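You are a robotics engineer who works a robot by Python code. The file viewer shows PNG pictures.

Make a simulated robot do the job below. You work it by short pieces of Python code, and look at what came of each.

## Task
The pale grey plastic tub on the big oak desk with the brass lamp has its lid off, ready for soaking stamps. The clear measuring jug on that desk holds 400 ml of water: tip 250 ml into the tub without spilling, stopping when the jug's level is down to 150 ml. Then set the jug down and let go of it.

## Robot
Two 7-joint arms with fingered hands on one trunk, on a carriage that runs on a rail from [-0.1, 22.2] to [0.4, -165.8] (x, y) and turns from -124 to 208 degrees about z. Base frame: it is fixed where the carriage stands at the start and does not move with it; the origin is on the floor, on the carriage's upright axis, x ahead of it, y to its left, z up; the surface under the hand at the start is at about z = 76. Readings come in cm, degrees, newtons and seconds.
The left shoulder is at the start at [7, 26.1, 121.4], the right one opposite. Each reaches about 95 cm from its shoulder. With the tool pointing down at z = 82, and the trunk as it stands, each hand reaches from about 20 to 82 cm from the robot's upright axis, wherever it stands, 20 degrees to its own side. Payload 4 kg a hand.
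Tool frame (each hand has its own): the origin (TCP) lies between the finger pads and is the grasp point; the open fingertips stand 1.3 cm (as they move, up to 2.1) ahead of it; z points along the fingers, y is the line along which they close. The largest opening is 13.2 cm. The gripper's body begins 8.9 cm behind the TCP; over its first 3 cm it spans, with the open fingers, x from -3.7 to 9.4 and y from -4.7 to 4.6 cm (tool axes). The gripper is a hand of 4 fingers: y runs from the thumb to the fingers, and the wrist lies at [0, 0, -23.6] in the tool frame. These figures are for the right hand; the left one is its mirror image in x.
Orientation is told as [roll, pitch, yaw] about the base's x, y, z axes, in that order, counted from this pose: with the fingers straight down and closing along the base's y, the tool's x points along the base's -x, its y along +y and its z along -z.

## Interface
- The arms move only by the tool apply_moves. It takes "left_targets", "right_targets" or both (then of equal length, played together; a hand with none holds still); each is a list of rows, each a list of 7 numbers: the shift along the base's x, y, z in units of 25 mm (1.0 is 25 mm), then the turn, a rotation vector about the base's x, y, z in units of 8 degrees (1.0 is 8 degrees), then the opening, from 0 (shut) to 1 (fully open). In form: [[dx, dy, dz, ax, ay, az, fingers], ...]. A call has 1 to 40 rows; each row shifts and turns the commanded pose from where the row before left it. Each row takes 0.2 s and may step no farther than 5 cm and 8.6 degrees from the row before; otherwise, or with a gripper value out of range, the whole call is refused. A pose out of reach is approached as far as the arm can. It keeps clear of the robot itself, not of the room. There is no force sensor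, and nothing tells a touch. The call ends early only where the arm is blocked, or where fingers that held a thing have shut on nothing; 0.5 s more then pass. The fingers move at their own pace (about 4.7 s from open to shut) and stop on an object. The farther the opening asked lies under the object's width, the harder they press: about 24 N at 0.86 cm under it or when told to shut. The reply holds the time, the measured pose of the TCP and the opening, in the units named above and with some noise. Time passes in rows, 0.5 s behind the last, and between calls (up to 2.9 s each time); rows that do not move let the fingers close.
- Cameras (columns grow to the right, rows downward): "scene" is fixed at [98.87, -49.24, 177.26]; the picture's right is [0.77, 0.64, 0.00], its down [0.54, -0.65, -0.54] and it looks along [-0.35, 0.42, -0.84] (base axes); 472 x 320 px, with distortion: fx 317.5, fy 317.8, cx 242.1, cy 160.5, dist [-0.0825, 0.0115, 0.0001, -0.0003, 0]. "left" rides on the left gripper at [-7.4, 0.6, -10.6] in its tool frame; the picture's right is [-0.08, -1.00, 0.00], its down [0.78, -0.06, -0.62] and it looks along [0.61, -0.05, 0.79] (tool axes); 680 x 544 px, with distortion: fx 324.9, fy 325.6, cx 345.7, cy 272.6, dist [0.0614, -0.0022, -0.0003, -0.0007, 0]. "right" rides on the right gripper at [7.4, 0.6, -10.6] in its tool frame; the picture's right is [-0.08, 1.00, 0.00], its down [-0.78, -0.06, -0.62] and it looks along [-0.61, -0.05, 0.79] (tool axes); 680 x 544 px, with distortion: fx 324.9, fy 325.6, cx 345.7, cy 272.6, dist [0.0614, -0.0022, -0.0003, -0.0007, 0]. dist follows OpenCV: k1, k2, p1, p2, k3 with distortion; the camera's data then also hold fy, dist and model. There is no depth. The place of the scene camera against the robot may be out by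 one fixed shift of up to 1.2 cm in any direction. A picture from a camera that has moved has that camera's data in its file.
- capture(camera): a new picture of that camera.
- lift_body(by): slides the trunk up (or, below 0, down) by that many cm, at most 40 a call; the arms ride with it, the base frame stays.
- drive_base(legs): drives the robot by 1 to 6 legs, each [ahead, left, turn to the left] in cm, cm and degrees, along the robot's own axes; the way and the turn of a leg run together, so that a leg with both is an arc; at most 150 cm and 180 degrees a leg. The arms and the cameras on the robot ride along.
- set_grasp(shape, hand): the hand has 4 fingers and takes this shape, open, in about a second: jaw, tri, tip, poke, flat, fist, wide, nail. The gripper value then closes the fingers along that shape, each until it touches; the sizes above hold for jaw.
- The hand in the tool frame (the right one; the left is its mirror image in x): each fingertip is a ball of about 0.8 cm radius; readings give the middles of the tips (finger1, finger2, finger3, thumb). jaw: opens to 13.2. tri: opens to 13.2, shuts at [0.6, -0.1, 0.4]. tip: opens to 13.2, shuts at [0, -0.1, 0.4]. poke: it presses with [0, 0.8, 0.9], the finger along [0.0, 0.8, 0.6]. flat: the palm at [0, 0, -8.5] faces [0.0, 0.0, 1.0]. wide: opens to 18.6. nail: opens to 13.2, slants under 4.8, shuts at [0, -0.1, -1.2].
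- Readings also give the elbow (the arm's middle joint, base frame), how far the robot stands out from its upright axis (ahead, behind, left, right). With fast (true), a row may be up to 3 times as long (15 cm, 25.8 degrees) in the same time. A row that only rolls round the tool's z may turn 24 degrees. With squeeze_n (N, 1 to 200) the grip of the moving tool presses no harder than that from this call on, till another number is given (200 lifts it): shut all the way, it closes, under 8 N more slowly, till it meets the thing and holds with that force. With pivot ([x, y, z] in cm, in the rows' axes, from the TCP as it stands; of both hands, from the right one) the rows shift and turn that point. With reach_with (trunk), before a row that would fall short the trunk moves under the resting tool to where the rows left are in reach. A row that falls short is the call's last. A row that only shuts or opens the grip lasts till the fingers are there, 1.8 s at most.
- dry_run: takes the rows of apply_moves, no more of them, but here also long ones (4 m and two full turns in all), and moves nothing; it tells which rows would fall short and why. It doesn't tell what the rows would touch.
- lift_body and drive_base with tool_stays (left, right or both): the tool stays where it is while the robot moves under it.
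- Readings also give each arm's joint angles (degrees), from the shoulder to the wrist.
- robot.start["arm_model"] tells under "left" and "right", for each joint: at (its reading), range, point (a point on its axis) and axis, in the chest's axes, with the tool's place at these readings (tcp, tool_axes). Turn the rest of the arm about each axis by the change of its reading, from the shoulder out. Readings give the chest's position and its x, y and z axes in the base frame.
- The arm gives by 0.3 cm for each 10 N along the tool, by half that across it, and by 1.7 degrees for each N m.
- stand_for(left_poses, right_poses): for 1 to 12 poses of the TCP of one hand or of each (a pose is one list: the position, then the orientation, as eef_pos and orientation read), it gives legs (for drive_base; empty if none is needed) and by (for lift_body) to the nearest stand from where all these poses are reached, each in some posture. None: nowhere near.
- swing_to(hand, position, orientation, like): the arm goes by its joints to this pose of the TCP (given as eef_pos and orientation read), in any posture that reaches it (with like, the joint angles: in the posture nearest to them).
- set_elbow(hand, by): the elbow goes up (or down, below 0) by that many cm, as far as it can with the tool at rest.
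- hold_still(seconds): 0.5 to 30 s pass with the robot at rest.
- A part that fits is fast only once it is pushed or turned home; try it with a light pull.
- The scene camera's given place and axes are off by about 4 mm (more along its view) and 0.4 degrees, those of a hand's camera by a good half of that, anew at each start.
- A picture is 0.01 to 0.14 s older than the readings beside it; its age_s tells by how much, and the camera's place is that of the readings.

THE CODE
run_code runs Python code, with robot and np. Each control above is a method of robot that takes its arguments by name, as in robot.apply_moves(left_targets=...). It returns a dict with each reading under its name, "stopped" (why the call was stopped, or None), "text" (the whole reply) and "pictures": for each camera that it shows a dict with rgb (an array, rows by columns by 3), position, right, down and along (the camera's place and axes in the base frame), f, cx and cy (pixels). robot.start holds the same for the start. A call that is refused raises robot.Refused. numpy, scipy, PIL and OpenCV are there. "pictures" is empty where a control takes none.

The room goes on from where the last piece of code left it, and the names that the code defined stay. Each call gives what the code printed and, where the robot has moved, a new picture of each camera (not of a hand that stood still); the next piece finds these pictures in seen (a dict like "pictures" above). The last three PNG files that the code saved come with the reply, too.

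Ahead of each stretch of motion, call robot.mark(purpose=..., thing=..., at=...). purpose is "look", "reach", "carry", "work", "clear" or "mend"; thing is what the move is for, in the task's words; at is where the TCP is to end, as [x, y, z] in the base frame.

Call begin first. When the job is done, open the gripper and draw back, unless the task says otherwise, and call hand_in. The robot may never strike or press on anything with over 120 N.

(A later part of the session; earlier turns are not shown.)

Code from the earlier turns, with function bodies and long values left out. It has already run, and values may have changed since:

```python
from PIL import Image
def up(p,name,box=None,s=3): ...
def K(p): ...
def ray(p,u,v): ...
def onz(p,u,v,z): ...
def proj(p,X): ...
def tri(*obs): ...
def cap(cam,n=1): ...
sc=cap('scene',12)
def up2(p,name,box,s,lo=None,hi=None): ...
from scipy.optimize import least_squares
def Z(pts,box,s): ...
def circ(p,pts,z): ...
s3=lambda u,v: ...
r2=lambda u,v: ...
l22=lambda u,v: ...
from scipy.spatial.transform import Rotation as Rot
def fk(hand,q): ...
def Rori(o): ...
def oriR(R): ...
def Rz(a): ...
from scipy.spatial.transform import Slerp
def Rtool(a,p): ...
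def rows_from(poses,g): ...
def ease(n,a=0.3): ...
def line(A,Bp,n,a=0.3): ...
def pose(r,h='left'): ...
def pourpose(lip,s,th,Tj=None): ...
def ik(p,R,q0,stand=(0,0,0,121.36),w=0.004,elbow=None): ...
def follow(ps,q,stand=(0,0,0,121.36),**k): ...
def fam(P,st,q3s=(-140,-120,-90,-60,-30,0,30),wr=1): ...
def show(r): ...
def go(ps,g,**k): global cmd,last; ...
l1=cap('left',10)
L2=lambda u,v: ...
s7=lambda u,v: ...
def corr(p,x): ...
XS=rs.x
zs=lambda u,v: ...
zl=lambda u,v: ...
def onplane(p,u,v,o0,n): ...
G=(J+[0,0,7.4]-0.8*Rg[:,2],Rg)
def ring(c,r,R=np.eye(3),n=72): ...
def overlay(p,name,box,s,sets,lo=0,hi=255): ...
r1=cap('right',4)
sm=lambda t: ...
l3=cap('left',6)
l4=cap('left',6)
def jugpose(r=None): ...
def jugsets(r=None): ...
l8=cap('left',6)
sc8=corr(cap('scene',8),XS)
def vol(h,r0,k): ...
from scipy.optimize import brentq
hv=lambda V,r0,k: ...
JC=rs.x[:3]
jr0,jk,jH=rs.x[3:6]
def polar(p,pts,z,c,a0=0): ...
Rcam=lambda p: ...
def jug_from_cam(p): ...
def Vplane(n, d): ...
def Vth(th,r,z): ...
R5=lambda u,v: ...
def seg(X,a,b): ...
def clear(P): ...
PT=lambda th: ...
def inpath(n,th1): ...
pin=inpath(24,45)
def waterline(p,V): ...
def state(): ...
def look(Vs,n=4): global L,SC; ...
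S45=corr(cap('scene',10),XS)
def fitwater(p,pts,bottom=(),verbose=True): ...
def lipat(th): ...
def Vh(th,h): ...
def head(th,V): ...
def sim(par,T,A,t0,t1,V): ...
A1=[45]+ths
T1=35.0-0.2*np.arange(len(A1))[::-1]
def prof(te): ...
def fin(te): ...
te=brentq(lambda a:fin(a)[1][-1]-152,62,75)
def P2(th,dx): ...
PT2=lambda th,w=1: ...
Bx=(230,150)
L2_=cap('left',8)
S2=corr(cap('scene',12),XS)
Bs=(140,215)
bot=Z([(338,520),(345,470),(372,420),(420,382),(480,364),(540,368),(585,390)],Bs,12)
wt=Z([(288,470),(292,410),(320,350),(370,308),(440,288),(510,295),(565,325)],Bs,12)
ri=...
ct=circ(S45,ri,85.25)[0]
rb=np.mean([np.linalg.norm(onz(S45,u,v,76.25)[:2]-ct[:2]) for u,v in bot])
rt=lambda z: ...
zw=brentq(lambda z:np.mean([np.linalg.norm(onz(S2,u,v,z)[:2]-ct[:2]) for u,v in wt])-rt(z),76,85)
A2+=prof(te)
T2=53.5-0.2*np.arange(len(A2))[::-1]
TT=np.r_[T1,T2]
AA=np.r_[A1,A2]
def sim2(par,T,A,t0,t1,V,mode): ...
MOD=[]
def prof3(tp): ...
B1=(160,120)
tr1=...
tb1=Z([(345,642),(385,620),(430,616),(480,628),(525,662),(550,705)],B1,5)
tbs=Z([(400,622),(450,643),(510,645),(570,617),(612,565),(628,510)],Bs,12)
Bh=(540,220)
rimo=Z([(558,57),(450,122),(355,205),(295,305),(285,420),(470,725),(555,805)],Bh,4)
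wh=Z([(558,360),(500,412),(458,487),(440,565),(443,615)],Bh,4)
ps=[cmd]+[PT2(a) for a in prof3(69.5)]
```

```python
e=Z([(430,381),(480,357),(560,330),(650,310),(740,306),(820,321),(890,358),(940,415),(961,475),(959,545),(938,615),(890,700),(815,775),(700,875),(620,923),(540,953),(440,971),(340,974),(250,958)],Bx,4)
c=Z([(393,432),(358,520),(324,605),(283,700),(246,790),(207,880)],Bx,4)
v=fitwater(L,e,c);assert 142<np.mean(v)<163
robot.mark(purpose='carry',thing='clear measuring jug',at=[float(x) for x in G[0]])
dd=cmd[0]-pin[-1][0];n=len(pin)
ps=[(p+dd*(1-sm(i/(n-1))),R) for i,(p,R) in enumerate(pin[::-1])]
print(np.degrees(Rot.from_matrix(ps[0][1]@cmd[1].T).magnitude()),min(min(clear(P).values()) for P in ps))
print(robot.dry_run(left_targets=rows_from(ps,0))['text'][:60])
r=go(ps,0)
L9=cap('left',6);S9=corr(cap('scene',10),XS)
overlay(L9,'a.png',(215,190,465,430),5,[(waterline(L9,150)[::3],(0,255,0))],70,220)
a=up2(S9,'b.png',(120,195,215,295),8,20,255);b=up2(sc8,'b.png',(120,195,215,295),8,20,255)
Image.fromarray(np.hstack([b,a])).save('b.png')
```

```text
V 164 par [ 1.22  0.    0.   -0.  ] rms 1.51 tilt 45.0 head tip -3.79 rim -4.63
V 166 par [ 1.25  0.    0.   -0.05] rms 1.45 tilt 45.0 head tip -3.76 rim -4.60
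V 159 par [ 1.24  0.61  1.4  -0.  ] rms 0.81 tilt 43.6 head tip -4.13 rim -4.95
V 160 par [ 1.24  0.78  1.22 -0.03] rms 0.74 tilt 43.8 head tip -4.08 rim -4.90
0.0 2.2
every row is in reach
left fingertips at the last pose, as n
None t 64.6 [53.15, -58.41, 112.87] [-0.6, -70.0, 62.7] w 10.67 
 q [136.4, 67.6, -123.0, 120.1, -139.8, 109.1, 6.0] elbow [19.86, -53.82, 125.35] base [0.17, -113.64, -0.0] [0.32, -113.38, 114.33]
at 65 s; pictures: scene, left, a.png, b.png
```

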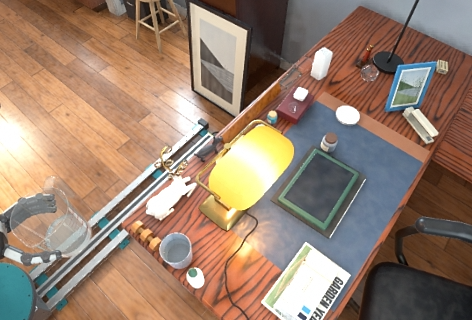

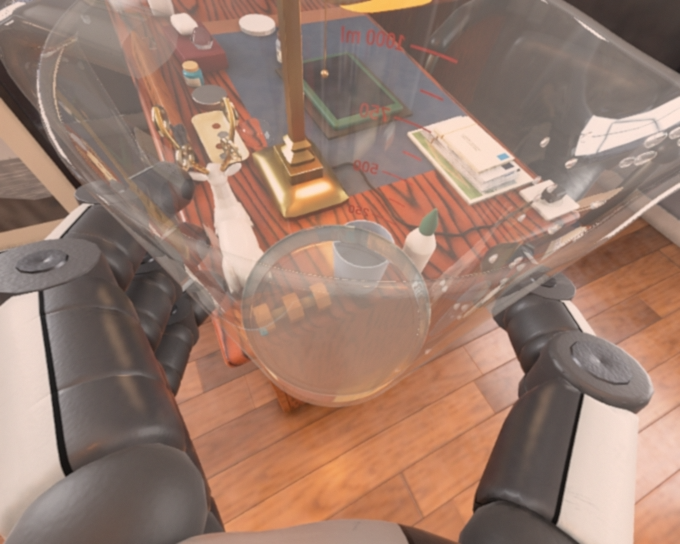

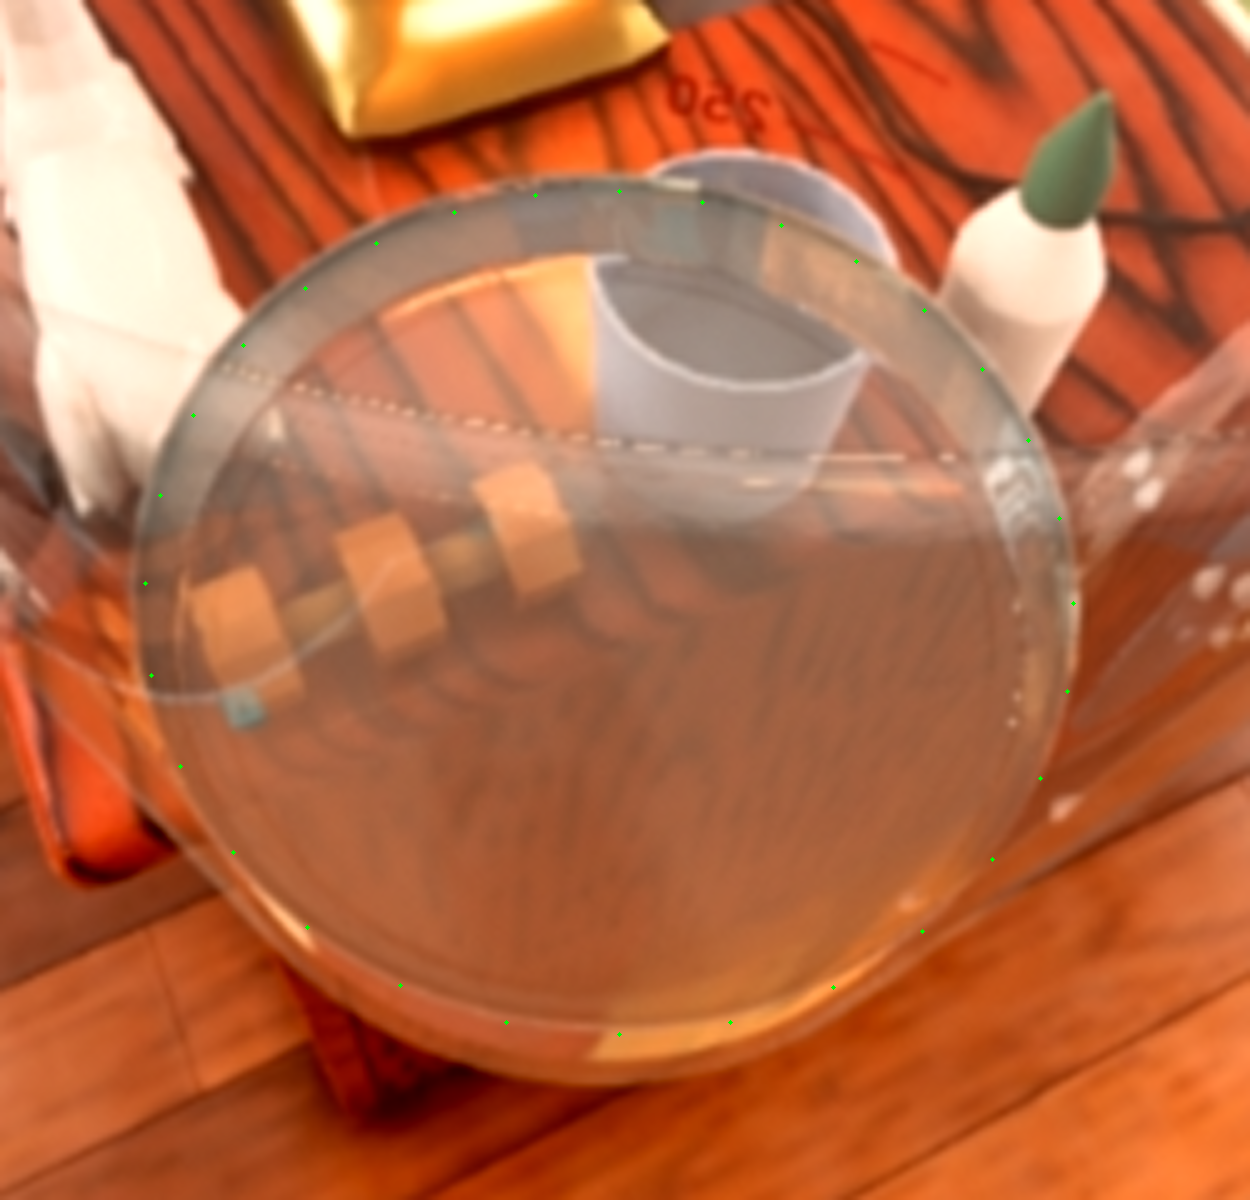

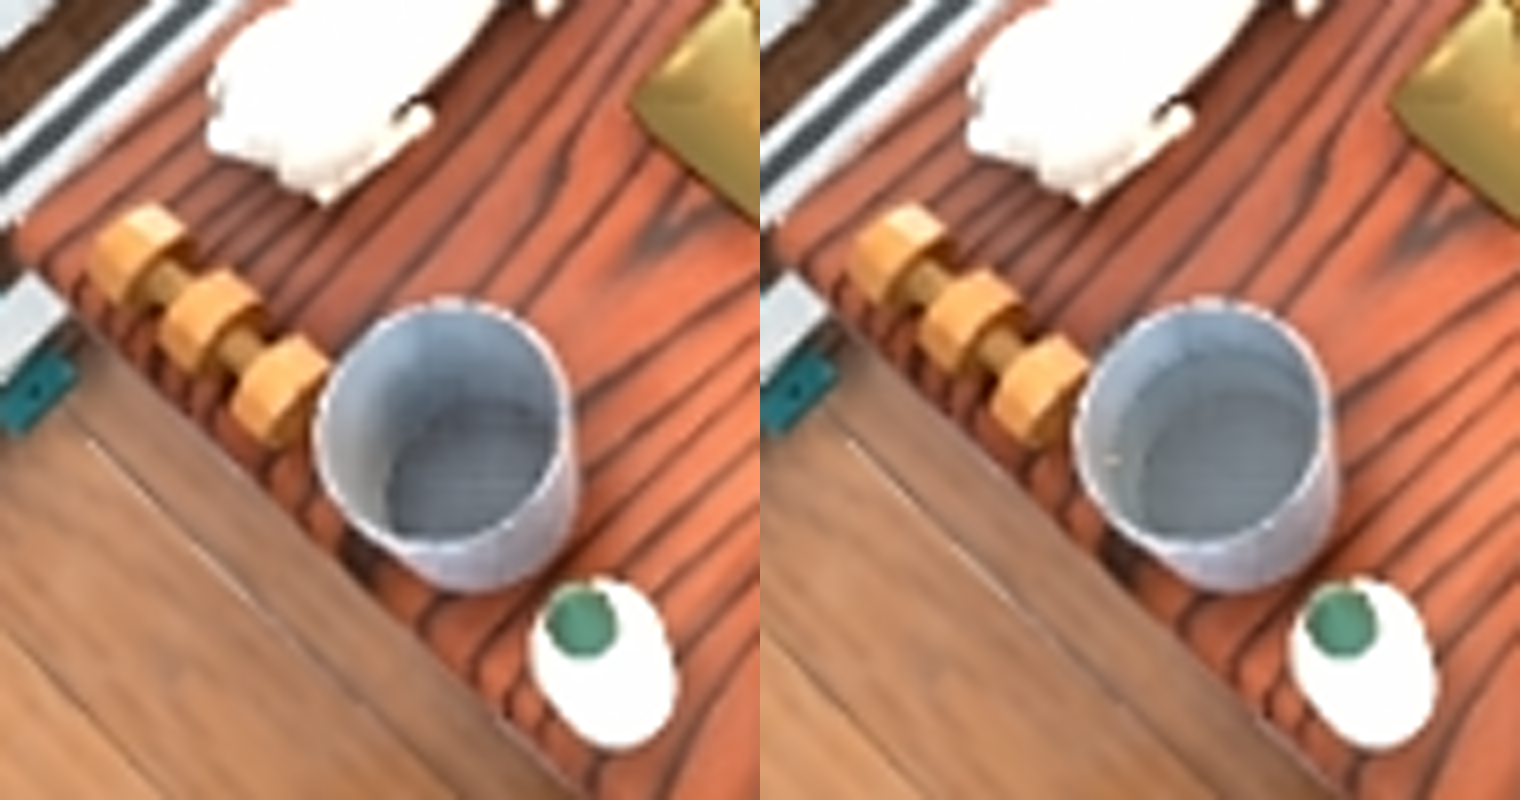

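```python
def redmark(p,uv,half):
    a=p['rgbf'];red=a[...,0]/(a[...,1]+a[...,2]+1)
    out=[]
    for du in range(-half,half+1):
        u=int(round(uv[0]))+du;v0=int(round(uv[1]+0.42*du));col=-a[v0-4:v0+5,u,1];col=col-np.linspace(col[0],col[-1],9);i=np.argmax(col)
        w=np.clip(col-col.max()*.4,0,None);out.append((u,v0-4+(w*np.arange(9)).sum()/(w.sum()+1e-9)))
    out=np.array(out);return np.median(out[:,1]-0.42*(out[:,0]-uv[0]))
for V,uv,h in [(1000,(436,54),14),(875,(433,95),7),(750,(415,124),12),(625,(413,156),5),(500,(399,177),10)]:
    print(V,[round(redmark(p,uv,h),2) for p in (l4,l8,L2_,L9)])
w9=Z([(134,600),(148,478),(190,385),(250,312),(340,243),(450,195),(580,174),(700,183),(820,226),(920,292),(1000,378),(1058,490),(1079,610),(1066,730),(1010,840),(920,930),(820,992),(720,1023),(610,1032),(500,1018),(400,983),(300,922),(225,845),(165,740)],(215,190),5)
Lc=dict(L9)
for du,dv in [(0,0),(1.2,1.8)]:
    print(du,dv);fitwater(Lc,[(u+du,v+dv) for u,v in w9])
a=up2(l8,'a.png',(215,160,465,430),3.4,70,220);b=up2(L9,'a.png',(215,160,465,430),3.4,70,220);Image.fromarray(np.hstack([a,b])).save('a.png')
a=up2(sc8,'b.png',(25,200,100,265),11,80,240);b=up2(S9,'b.png',(25,200,100,265),11,80,240);Image.fromarray(np.hstack([a,b])).save('b.png')
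```

```text
1000 [np.float64(54.27), np.float64(53.16), np.float64(54.08), np.float64(55.18)]
875 [np.float64(95.01), np.float64(96.23), np.float64(94.47), np.float64(95.17)]
750 [np.float64(124.44), np.float64(125.74), np.float64(125.09), np.float64(124.5)]
625 [np.float64(156.01), np.float64(156.65), np.float64(156.32), np.float64(155.85)]
500 [np.float64(177.7), np.float64(178.48), np.float64(178.14), np.float64(177.65)]
0 0
V 172 par [ 2.31 -0.    0.    0.  ] rms 0.82 tilt 0.4 head tip -11.75 rim -11.74
V 170 par [ 2.29 -0.    0.    0.01] rms 0.80 tilt 0.4 head tip -11.76 rim -11.76
V 171 par [ 2.3  -0.08  1.12  0.  ] rms 0.38 tilt 1.4 head tip -11.89 rim -11.87
V 170 par [ 2.28 -0.07  1.12  0.01] rms 0.35 tilt 1.4 head tip -11.91 rim -11.88
1.2 1.8
V 162 par [ 2.19  0.   -0.    0.  ] rms 1.07 tilt 0.4 head tip -11.87 rim -11.87
V 156 par [ 2.1   0.   -0.    0.06] rms 0.73 tilt 0.4 head tip -11.96 rim -11.95
V 164 par [ 2.21 -0.2  -0.53  0.  ] rms 1.02 tilt 0.6 head tip -11.79 rim -11.79
V 157 par [ 2.11 -0.11 -0.52  0.06] rms 0.65 tilt 0.6 head tip -11.88 rim -11.89
at 65 s; pictures: a.png, b.png
```

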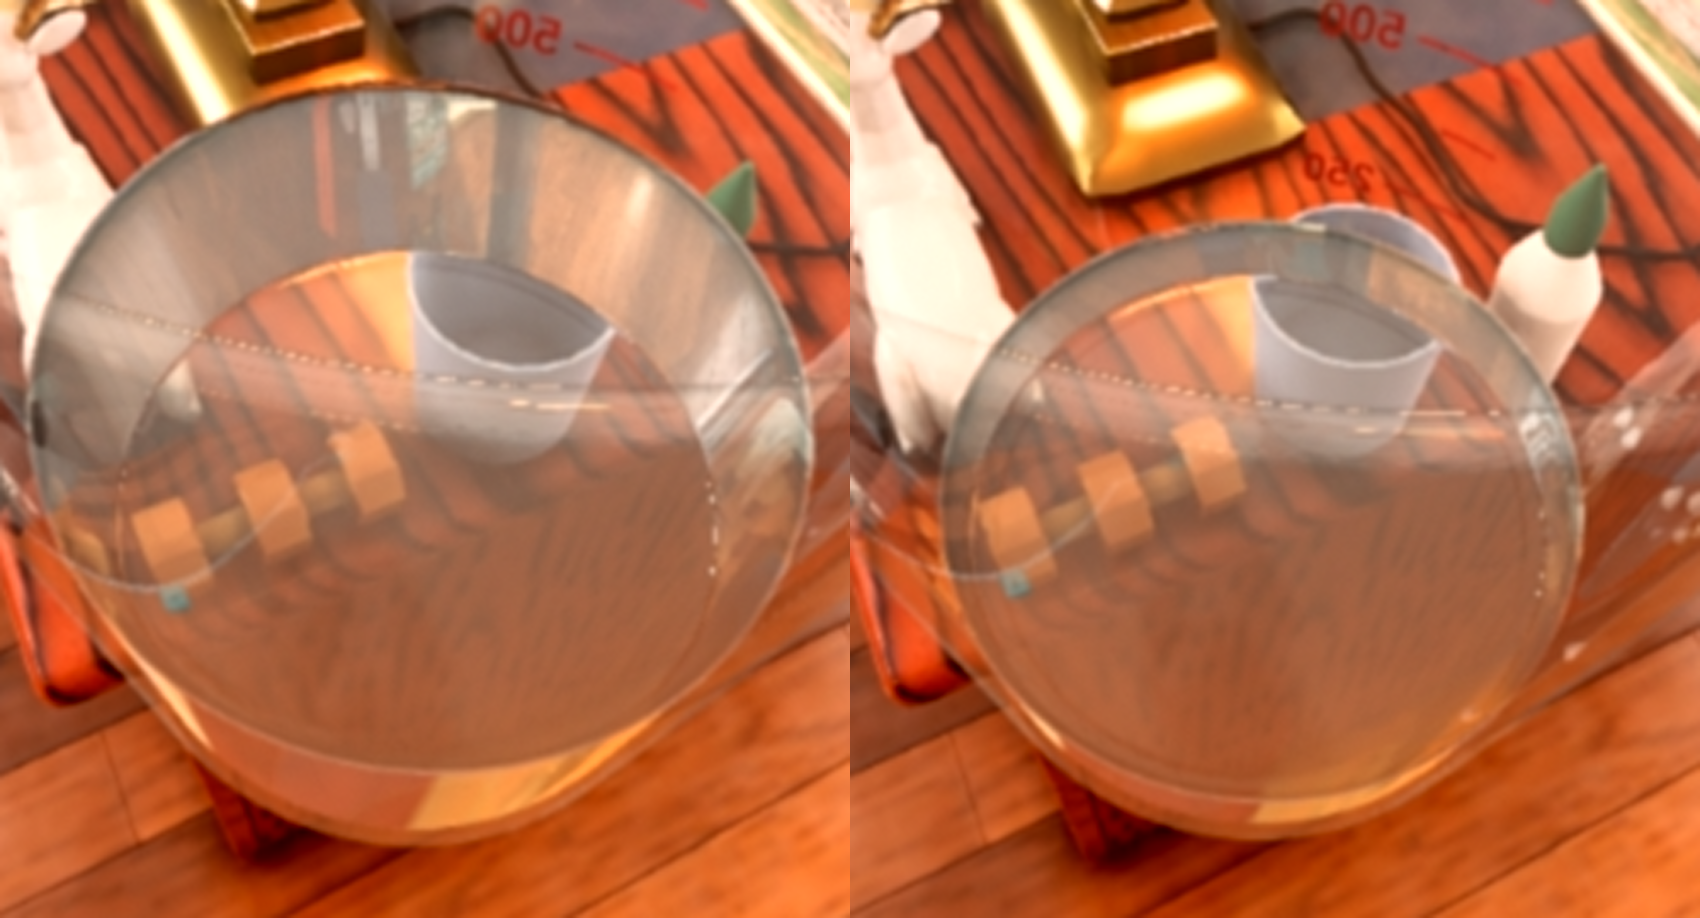

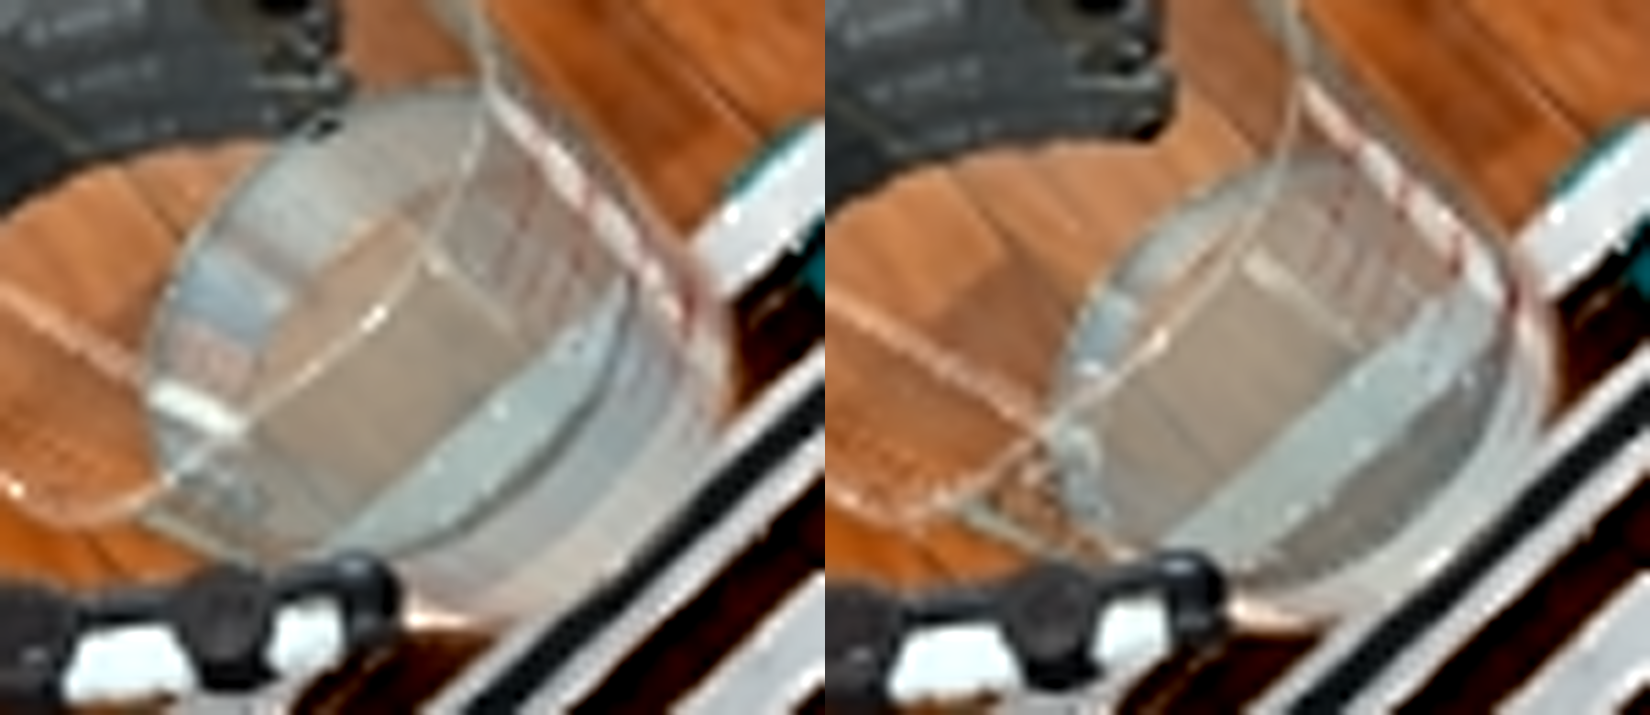

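```python
robot.mark(purpose='carry',thing='clear measuring jug',at=[float(x) for x in G[0]])
last=robot.drive_base(legs=[[0,113.5,0]]);show(last)
assert last['stopped'] is None
cur=pose(last)
UP2=(G[0]+[0,0,2.5],G[1])
n=21;s=np.clip(ease(n,0.35),0,1);sl=Slerp([0,1],Rot.from_matrix([cur[1],G[1]]))
C1=cur[0]+(UP2[0]-cur[0])*[0.5,0.5,0.2];C2=UP2[0]+[0,0,9]
ps=[((1-t)**3*cur[0]+3*t*(1-t)**2*C1+3*t*t*(1-t)*C2+t**3*UP2[0],sl(1-(1-t)**1.7).as_matrix()) for t in s]
d=robot.dry_run(left_targets=rows_from(ps+[G],0))['text'];print(d[:200]);assert d.startswith('every row')
r=go(ps,0)
L10=cap('left',5);S10=corr(cap('scene',6),XS);state()
overlay(S10,'a.png',(310,75,420,175),10,[(ring([91.85,38.25,76.1],4.8,n=24),(0,255,0))])
```

```text
None t 70.5 [52.83, 55.27, 112.92] [-0.6, -70.0, 62.7] w 10.66 
 q [136.5, 67.5, -123.0, 120.2, -139.8, 109.2, 6.1] elbow [19.55, 60.03, 124.97] base [0.07, 0.3, 0.0] [0.05, 0.24, 114.32]
every row is in reach
left fingertips at the last pose, as now bent (base frame): [[90.3, 44.4, 85.7], [89.6, 44.1, 83.5], [88.9, 43.5, 81.4], [93.8, 32.2, 83.6]]
None t 75.0 [91.11, 38.18, 86.28] [-0.2, -69.8, 20.2] w 10.71 
 q [86.9, 23.1, -114.8, 45.5, -156.2, 37.3, 7.5] elbow [42.29, 38.36, 110.97] base [0.07, 0.34, 0.0] [0.09, 0.34, 114.36]
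tilt 0.23 side 0.22 lip [92.16 31.35 93.12]
at 75 s; pictures: scene, right, left, a.png
```

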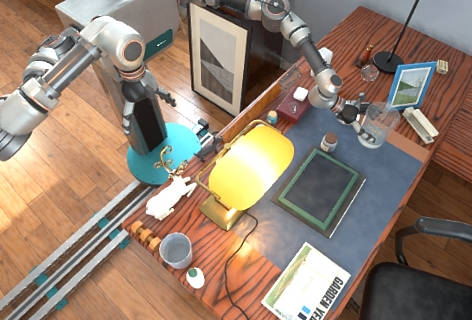

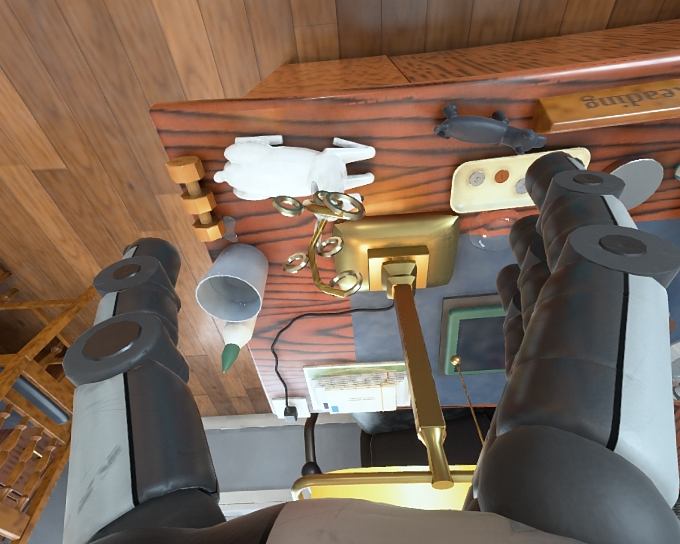

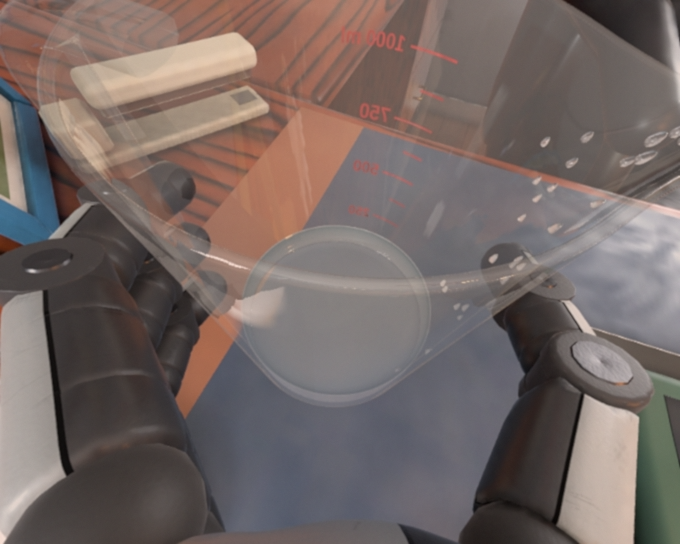

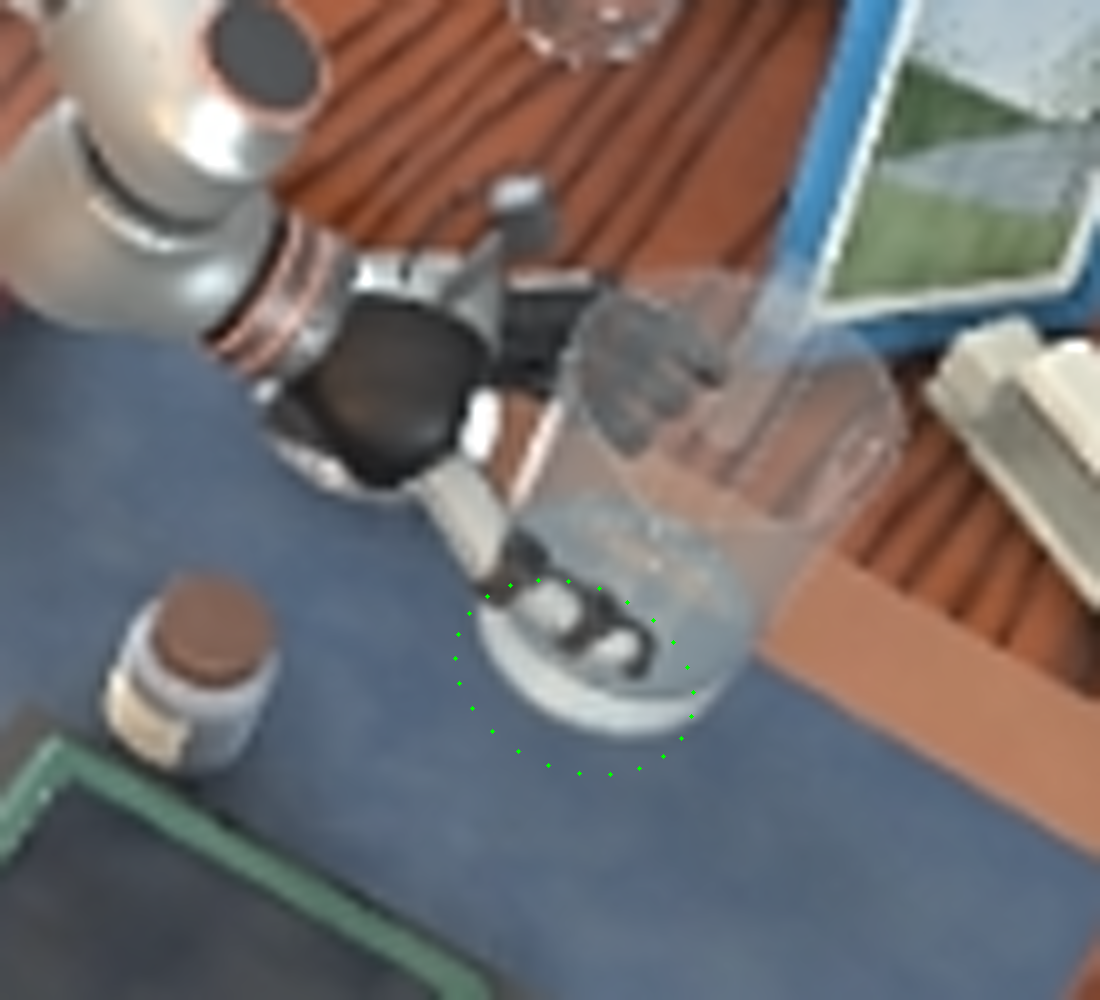

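```python
r=go(line(cmd,(cmd[0]-[0,0,2.8],cmd[1]),6,0.5),0)
assert r['stopped'] is None and r['left_eef_pos'][2]<83.85
OUT=(cmd[0]-15*cmd[1][:,2]+[0,0,7],cmd[1])
robot.mark(purpose='clear',thing='clear measuring jug',at=[float(x) for x in OUT[0]])
last=robot.apply_moves(left_targets=[[0,0,0,0,0,0,1]]);show(last)
L11=cap('left',8)
a=up2(l3,'a.png',(215,160,465,430),3.4,70,170);b=up2(L11,'a.png',(215,160,465,430),3.4,70,170);Image.fromarray(np.hstack([a,b])).save('a.png')
up2(cap('right',6),'b.png',(180,190,290,330),8,0,255);
```

```text
None t 76.4 [91.29, 38.18, 83.55] [-0.1, -69.8, 20.1] w 10.71 
 q [83.7, 21.2, -114.2, 41.6, -158.7, 35.8, 9.6] elbow [42.5, 37.25, 109.02] base [0.07, 0.34, 0.0] [0.06, 0.33, 114.37]
None t 78.5 [91.28, 38.05, 83.33] [-0.1, -69.8, 20.1] w 13.18 
 q [83.4, 21.0, -114.2, 41.2, -159.0, 35.6, 9.8] elbow [42.17, 37.17, 109.02] base [0.07, 0.34, 0.0] [0.04, 0.33, 114.36]
at 79 s; pictures: scene, left, a.png, b.png
```

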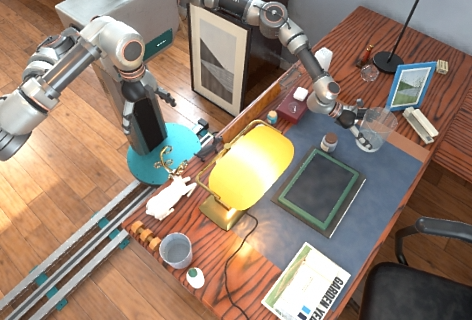

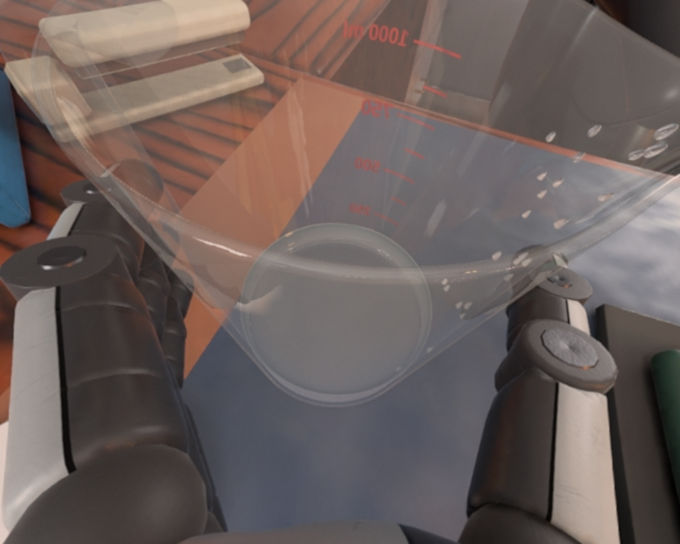

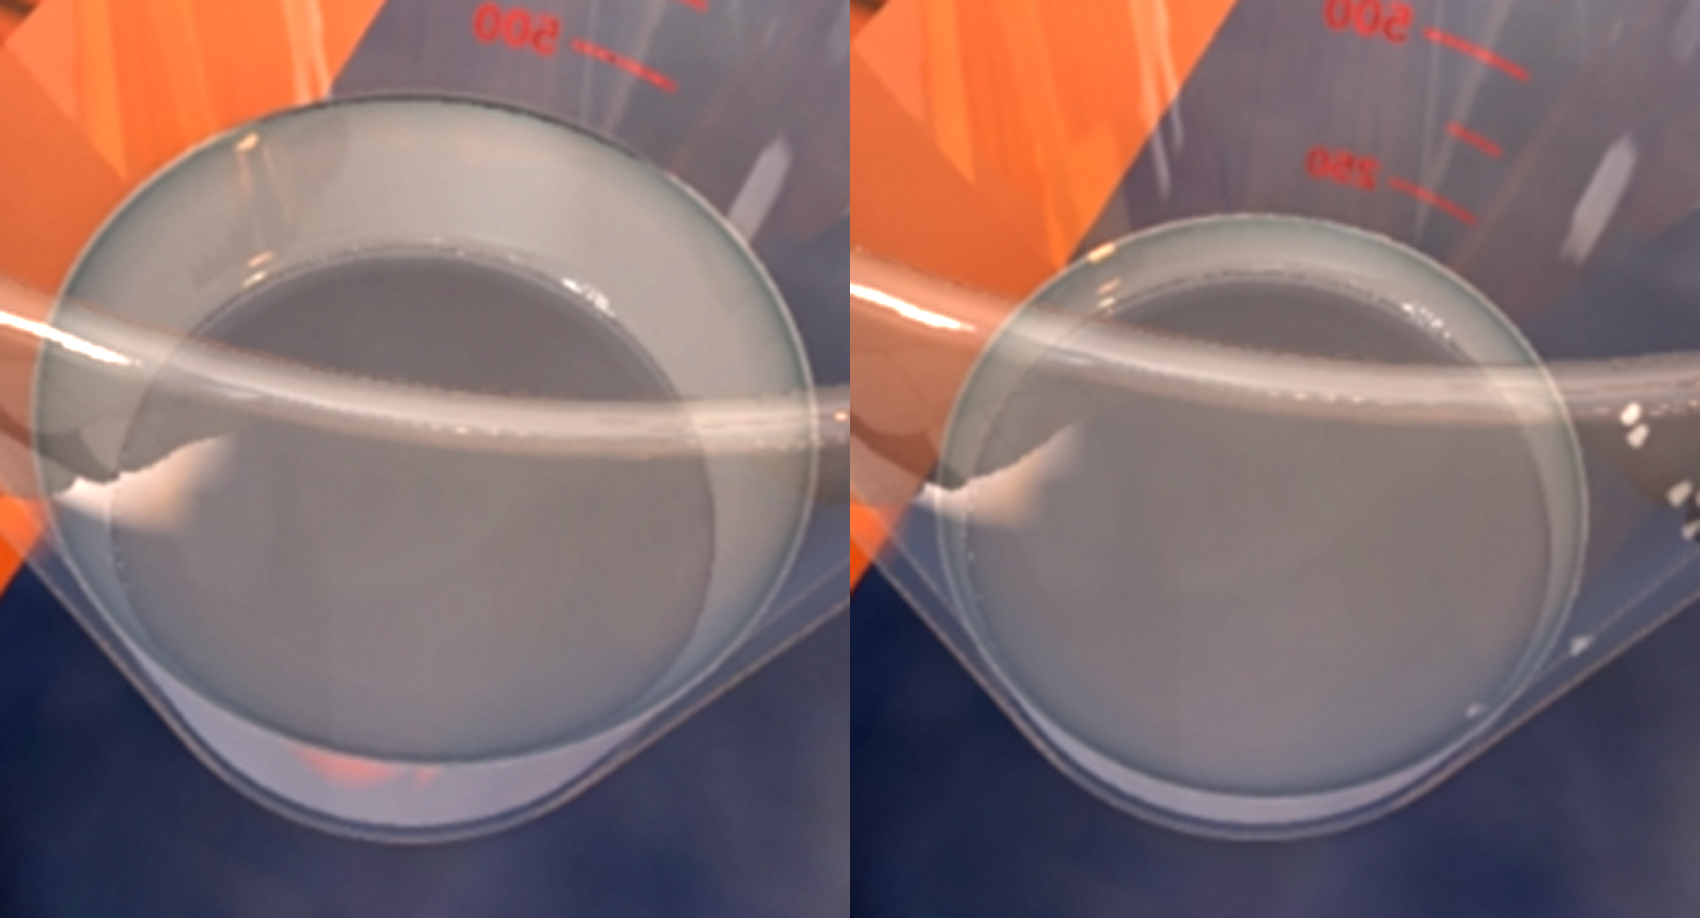

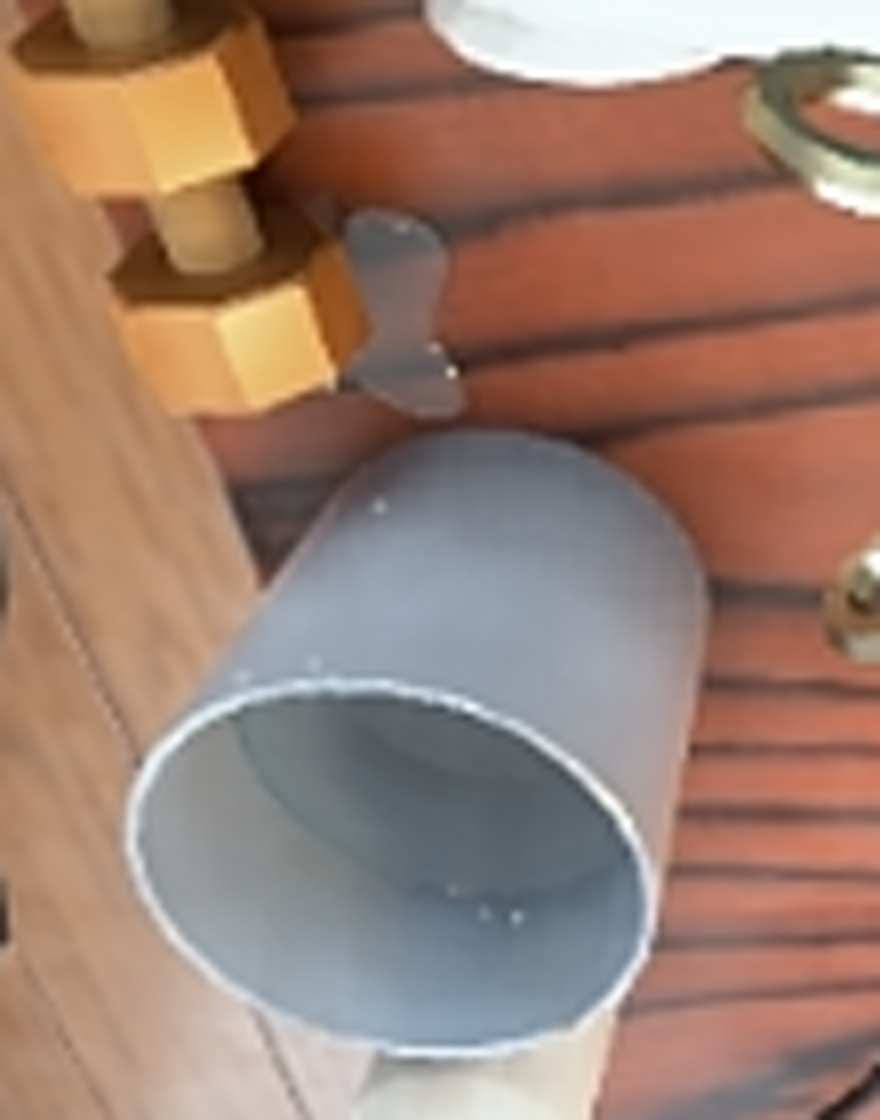

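```python
s=np.clip(ease(11,0.35),0,1)
ps=[(cmd[0]-15*cmd[1][:,2]*t+np.array([0,0,7])*max(0,(t-0.3)/0.7)**2,cmd[1]) for t in s]
r=go(ps,1)
L12=cap('left',8);S12=corr(cap('scene',10),XS)
up2(L12,'a.png',(250,60,460,290),6,50,200)
d=np.abs(S12['rgbf']-sc['rgbf']).sum(2)
Image.fromarray(np.hstack([S12['rgb'],np.repeat(np.clip(d*2,0,255).astype(np.uint8)[...,None],3,2)])).resize((1888,640)).save('b.png')
```

```text
None t 81.0 [77.84, 33.32, 95.64] [-0.1, -69.8, 20.1] w 13.18 
 q [103.6, 38.3, -117.9, 93.5, -155.9, 66.0, 13.3] elbow [37.74, 47.37, 120.24] base [0.07, 0.34, 0.0] [0.01, 0.34, 114.35]
at 81 s; pictures: scene, left, a.png, b.png
```

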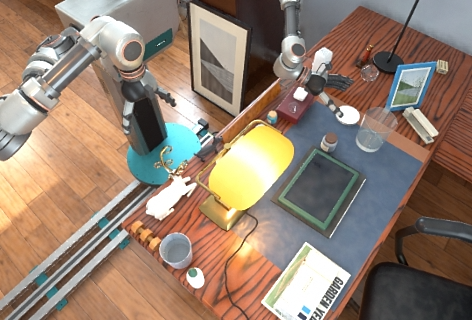

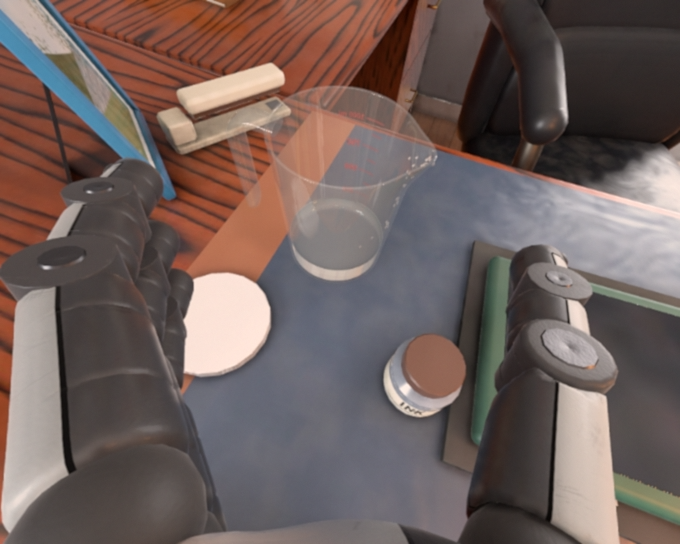

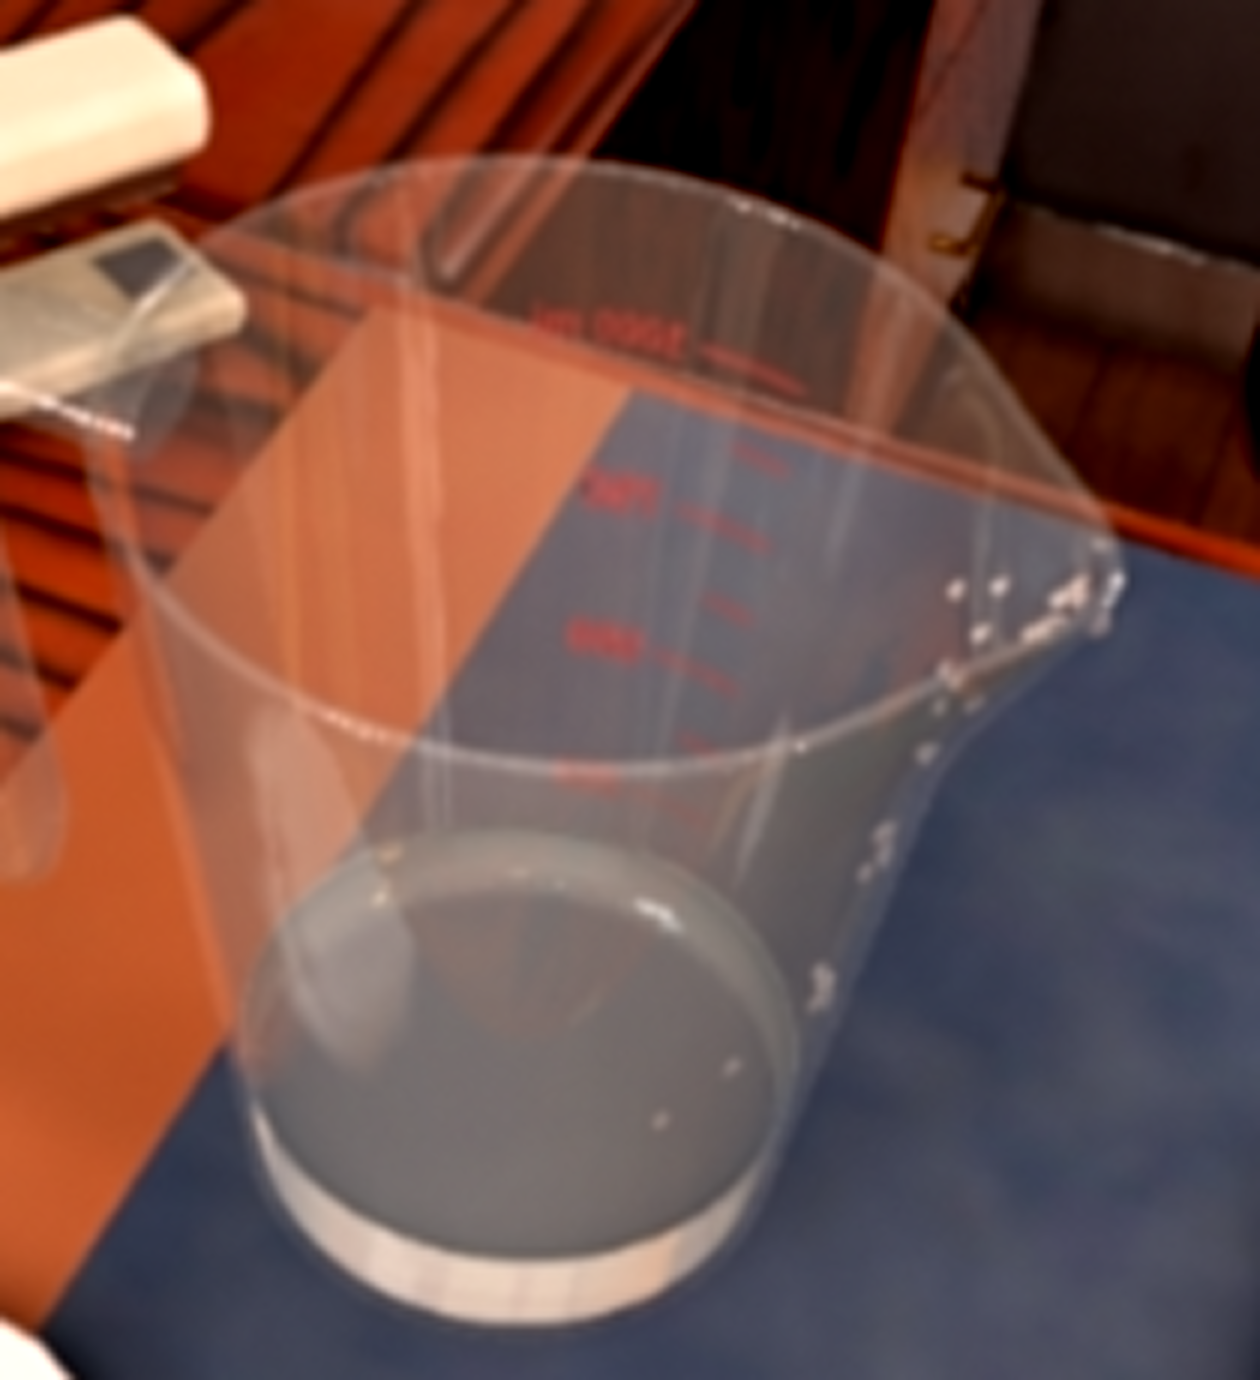

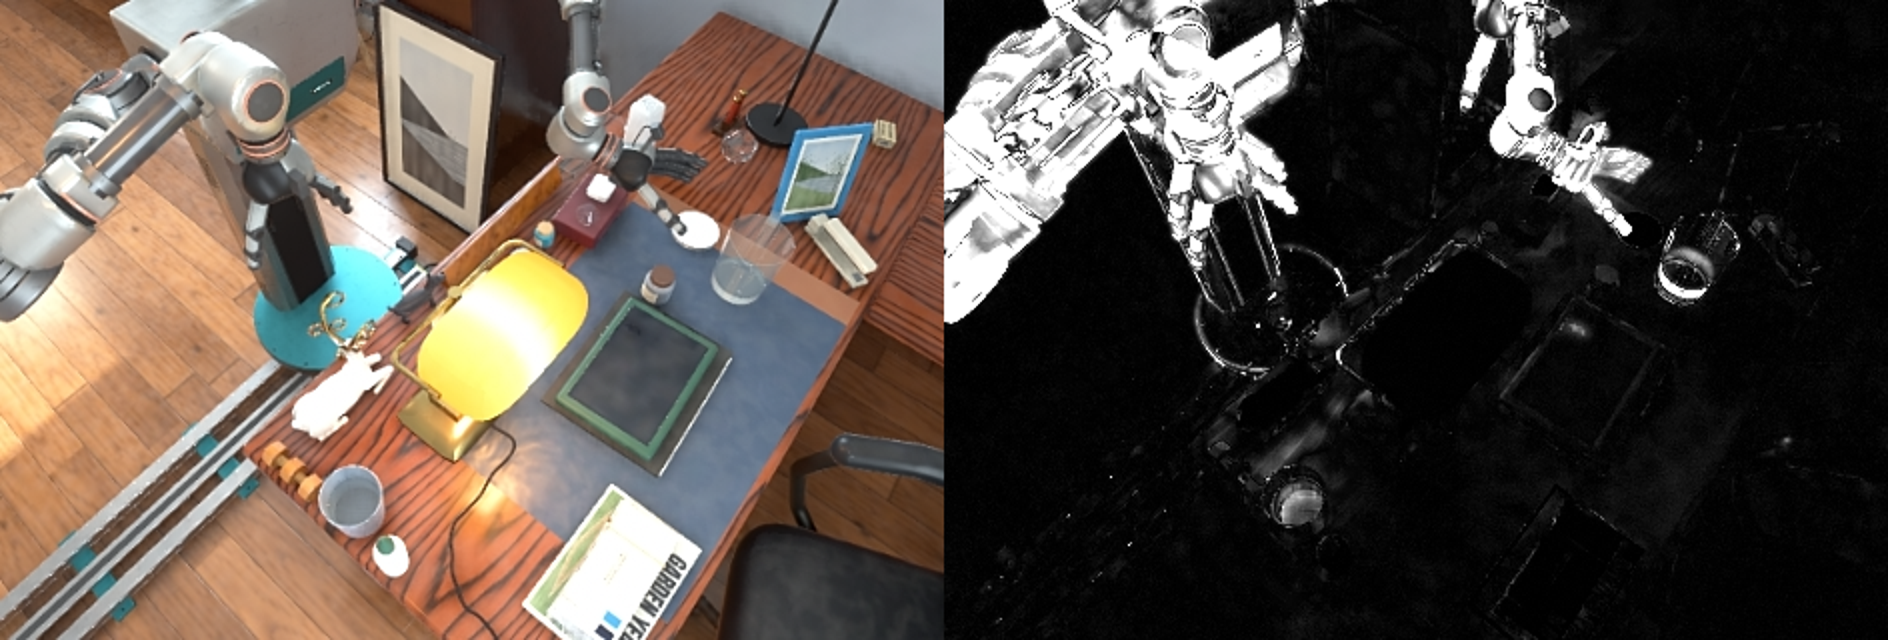

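```python
def depth(p,bot,top):
    b,t=Z([bot,top],(250,60),6);Xb=onz(p,*b,76.4);e=(p['position']-Xb)[:2];e/=np.linalg.norm(e)
    return brentq(lambda h:(onz(p,*t,76.4+h)-Xb)[:2]@e-jk*h,0,10)
h0=depth(l1,(625,1194),(655,1027));h1=depth(L12,(525,1325),(527,1259))
print(h0,vol(h0,jr0,jk),h1,vol(h1,jr0,jk),'poured',vol(h0,jr0,jk)-vol(h1,jr0,jk))
```

```text
5.383737333272869 418.11638385873334 2.437623824051375 181.53326302059034 poured 236.583120838143
at 81 s; pictures: none, as the robot has not moved
```

```python
from scipy.ndimage import map_coordinates
def markpos(p,uv,hw):
    a=p['rgbf'];red=a[...,0]-a[...,1];u,v=int(uv[0]),int(uv[1]);w=red[v-8:v+9,u-hw:u+hw+1];w=w-np.median(w);w=np.clip(w-0.35*w.max(),0,None)
    yy,xx=np.mgrid[v-8:v+9,u-hw:u+hw+1];return (w*xx).sum()/w.sum(),(w*yy).sum()/w.sum()
Bq=(215,160)
wA=Z([(33,420),(50,325),(110,220),(190,152),(290,108),(410,92),(520,103),(640,155),(740,240),(800,350),(818,460),(795,570),(735,660),(640,722),(540,754),(430,763),(320,745),(220,705),(130,640),(60,535)],Bq,3.4)
wB=Z([(u-850,v) for u,v in [(938,510),(955,410),(1010,315),(1100,247),(1180,221),(1260,213),(1350,226),(1440,270),(1520,340),(1570,425),(1587,520),(1570,620),(1510,710),(1440,762),(1350,790),(1270,796),(1170,780),(1080,738),(1005,675),(955,595)]],Bq,3.4)
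bA=Z([(215,778),(270,815),(340,837),(410,843),(480,836),(550,812),(610,772)],Bq,3.4)
bB=Z([(u-850,v) for u,v in [(1060,772),(1120,812),(1190,833),(1260,839),(1330,832),(1400,808),(1460,768)]],Bq,3.4)
mA={500:markpos(l3,(399,178),12),625:markpos(l3,(413,157),8),875:markpos(l3,(433,96),10),1000:markpos(l3,(436,55),14)}
mB={250:markpos(L11,(386,218),11),375:markpos(L11,(398,200),8),500:markpos(L11,(399,175),12),625:markpos(L11,(414,153),8),875:markpos(L11,(434,90),10),1000:markpos(L11,(438,48),14)}
def f(x):
    res=[];cA,cB=x[0:3],np.r_[x[3:5],x[5]];hA,hB,tw,rb_=x[6:10]
    def cr(p,c,pts,h,r,s):
        for u,v in pts: res.append((np.linalg.norm(onz(p,u,v,c[2]+h)[:2]-c[:2])-r)/s)
    for p,c,w,b,m,h in [(l3,cA,wA,bA,mA,hA),(L11,cB,wB,bB,mB,hB)]:
        cr(p,c,w,h,jr0+jk*h,.03);cr(p,c,b,-0.15,rb_,.04)
        for V,uv in m.items(): hh=hv(V,jr0,jk);cr(p,c,[uv],hh,jr0+jk*hh+tw,.04)
    res.append((tw-.2)/.05);return res
rs=least_squares(f,[*JC,*JC,5.2,2.1,.2,4.95]);hA,hB=rs.x[6:8];m=hA-hv(400,jr0,jk)
print(rs.x,np.std(rs.fun),'start',vol(hA,jr0,jk),'now',vol(hB,jr0,jk),'now corrected',vol(hB-m,jr0,jk))
```

```text
[91.58 38.28 76.33 91.69 38.49 76.38  5.22  2.28  0.24  5.06] 1.2296169068849663 start 404.69145288084565 now 169.18796601076488 now corrected 164.86220615541924
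at 81 s; pictures: none, as the robot has not moved
```

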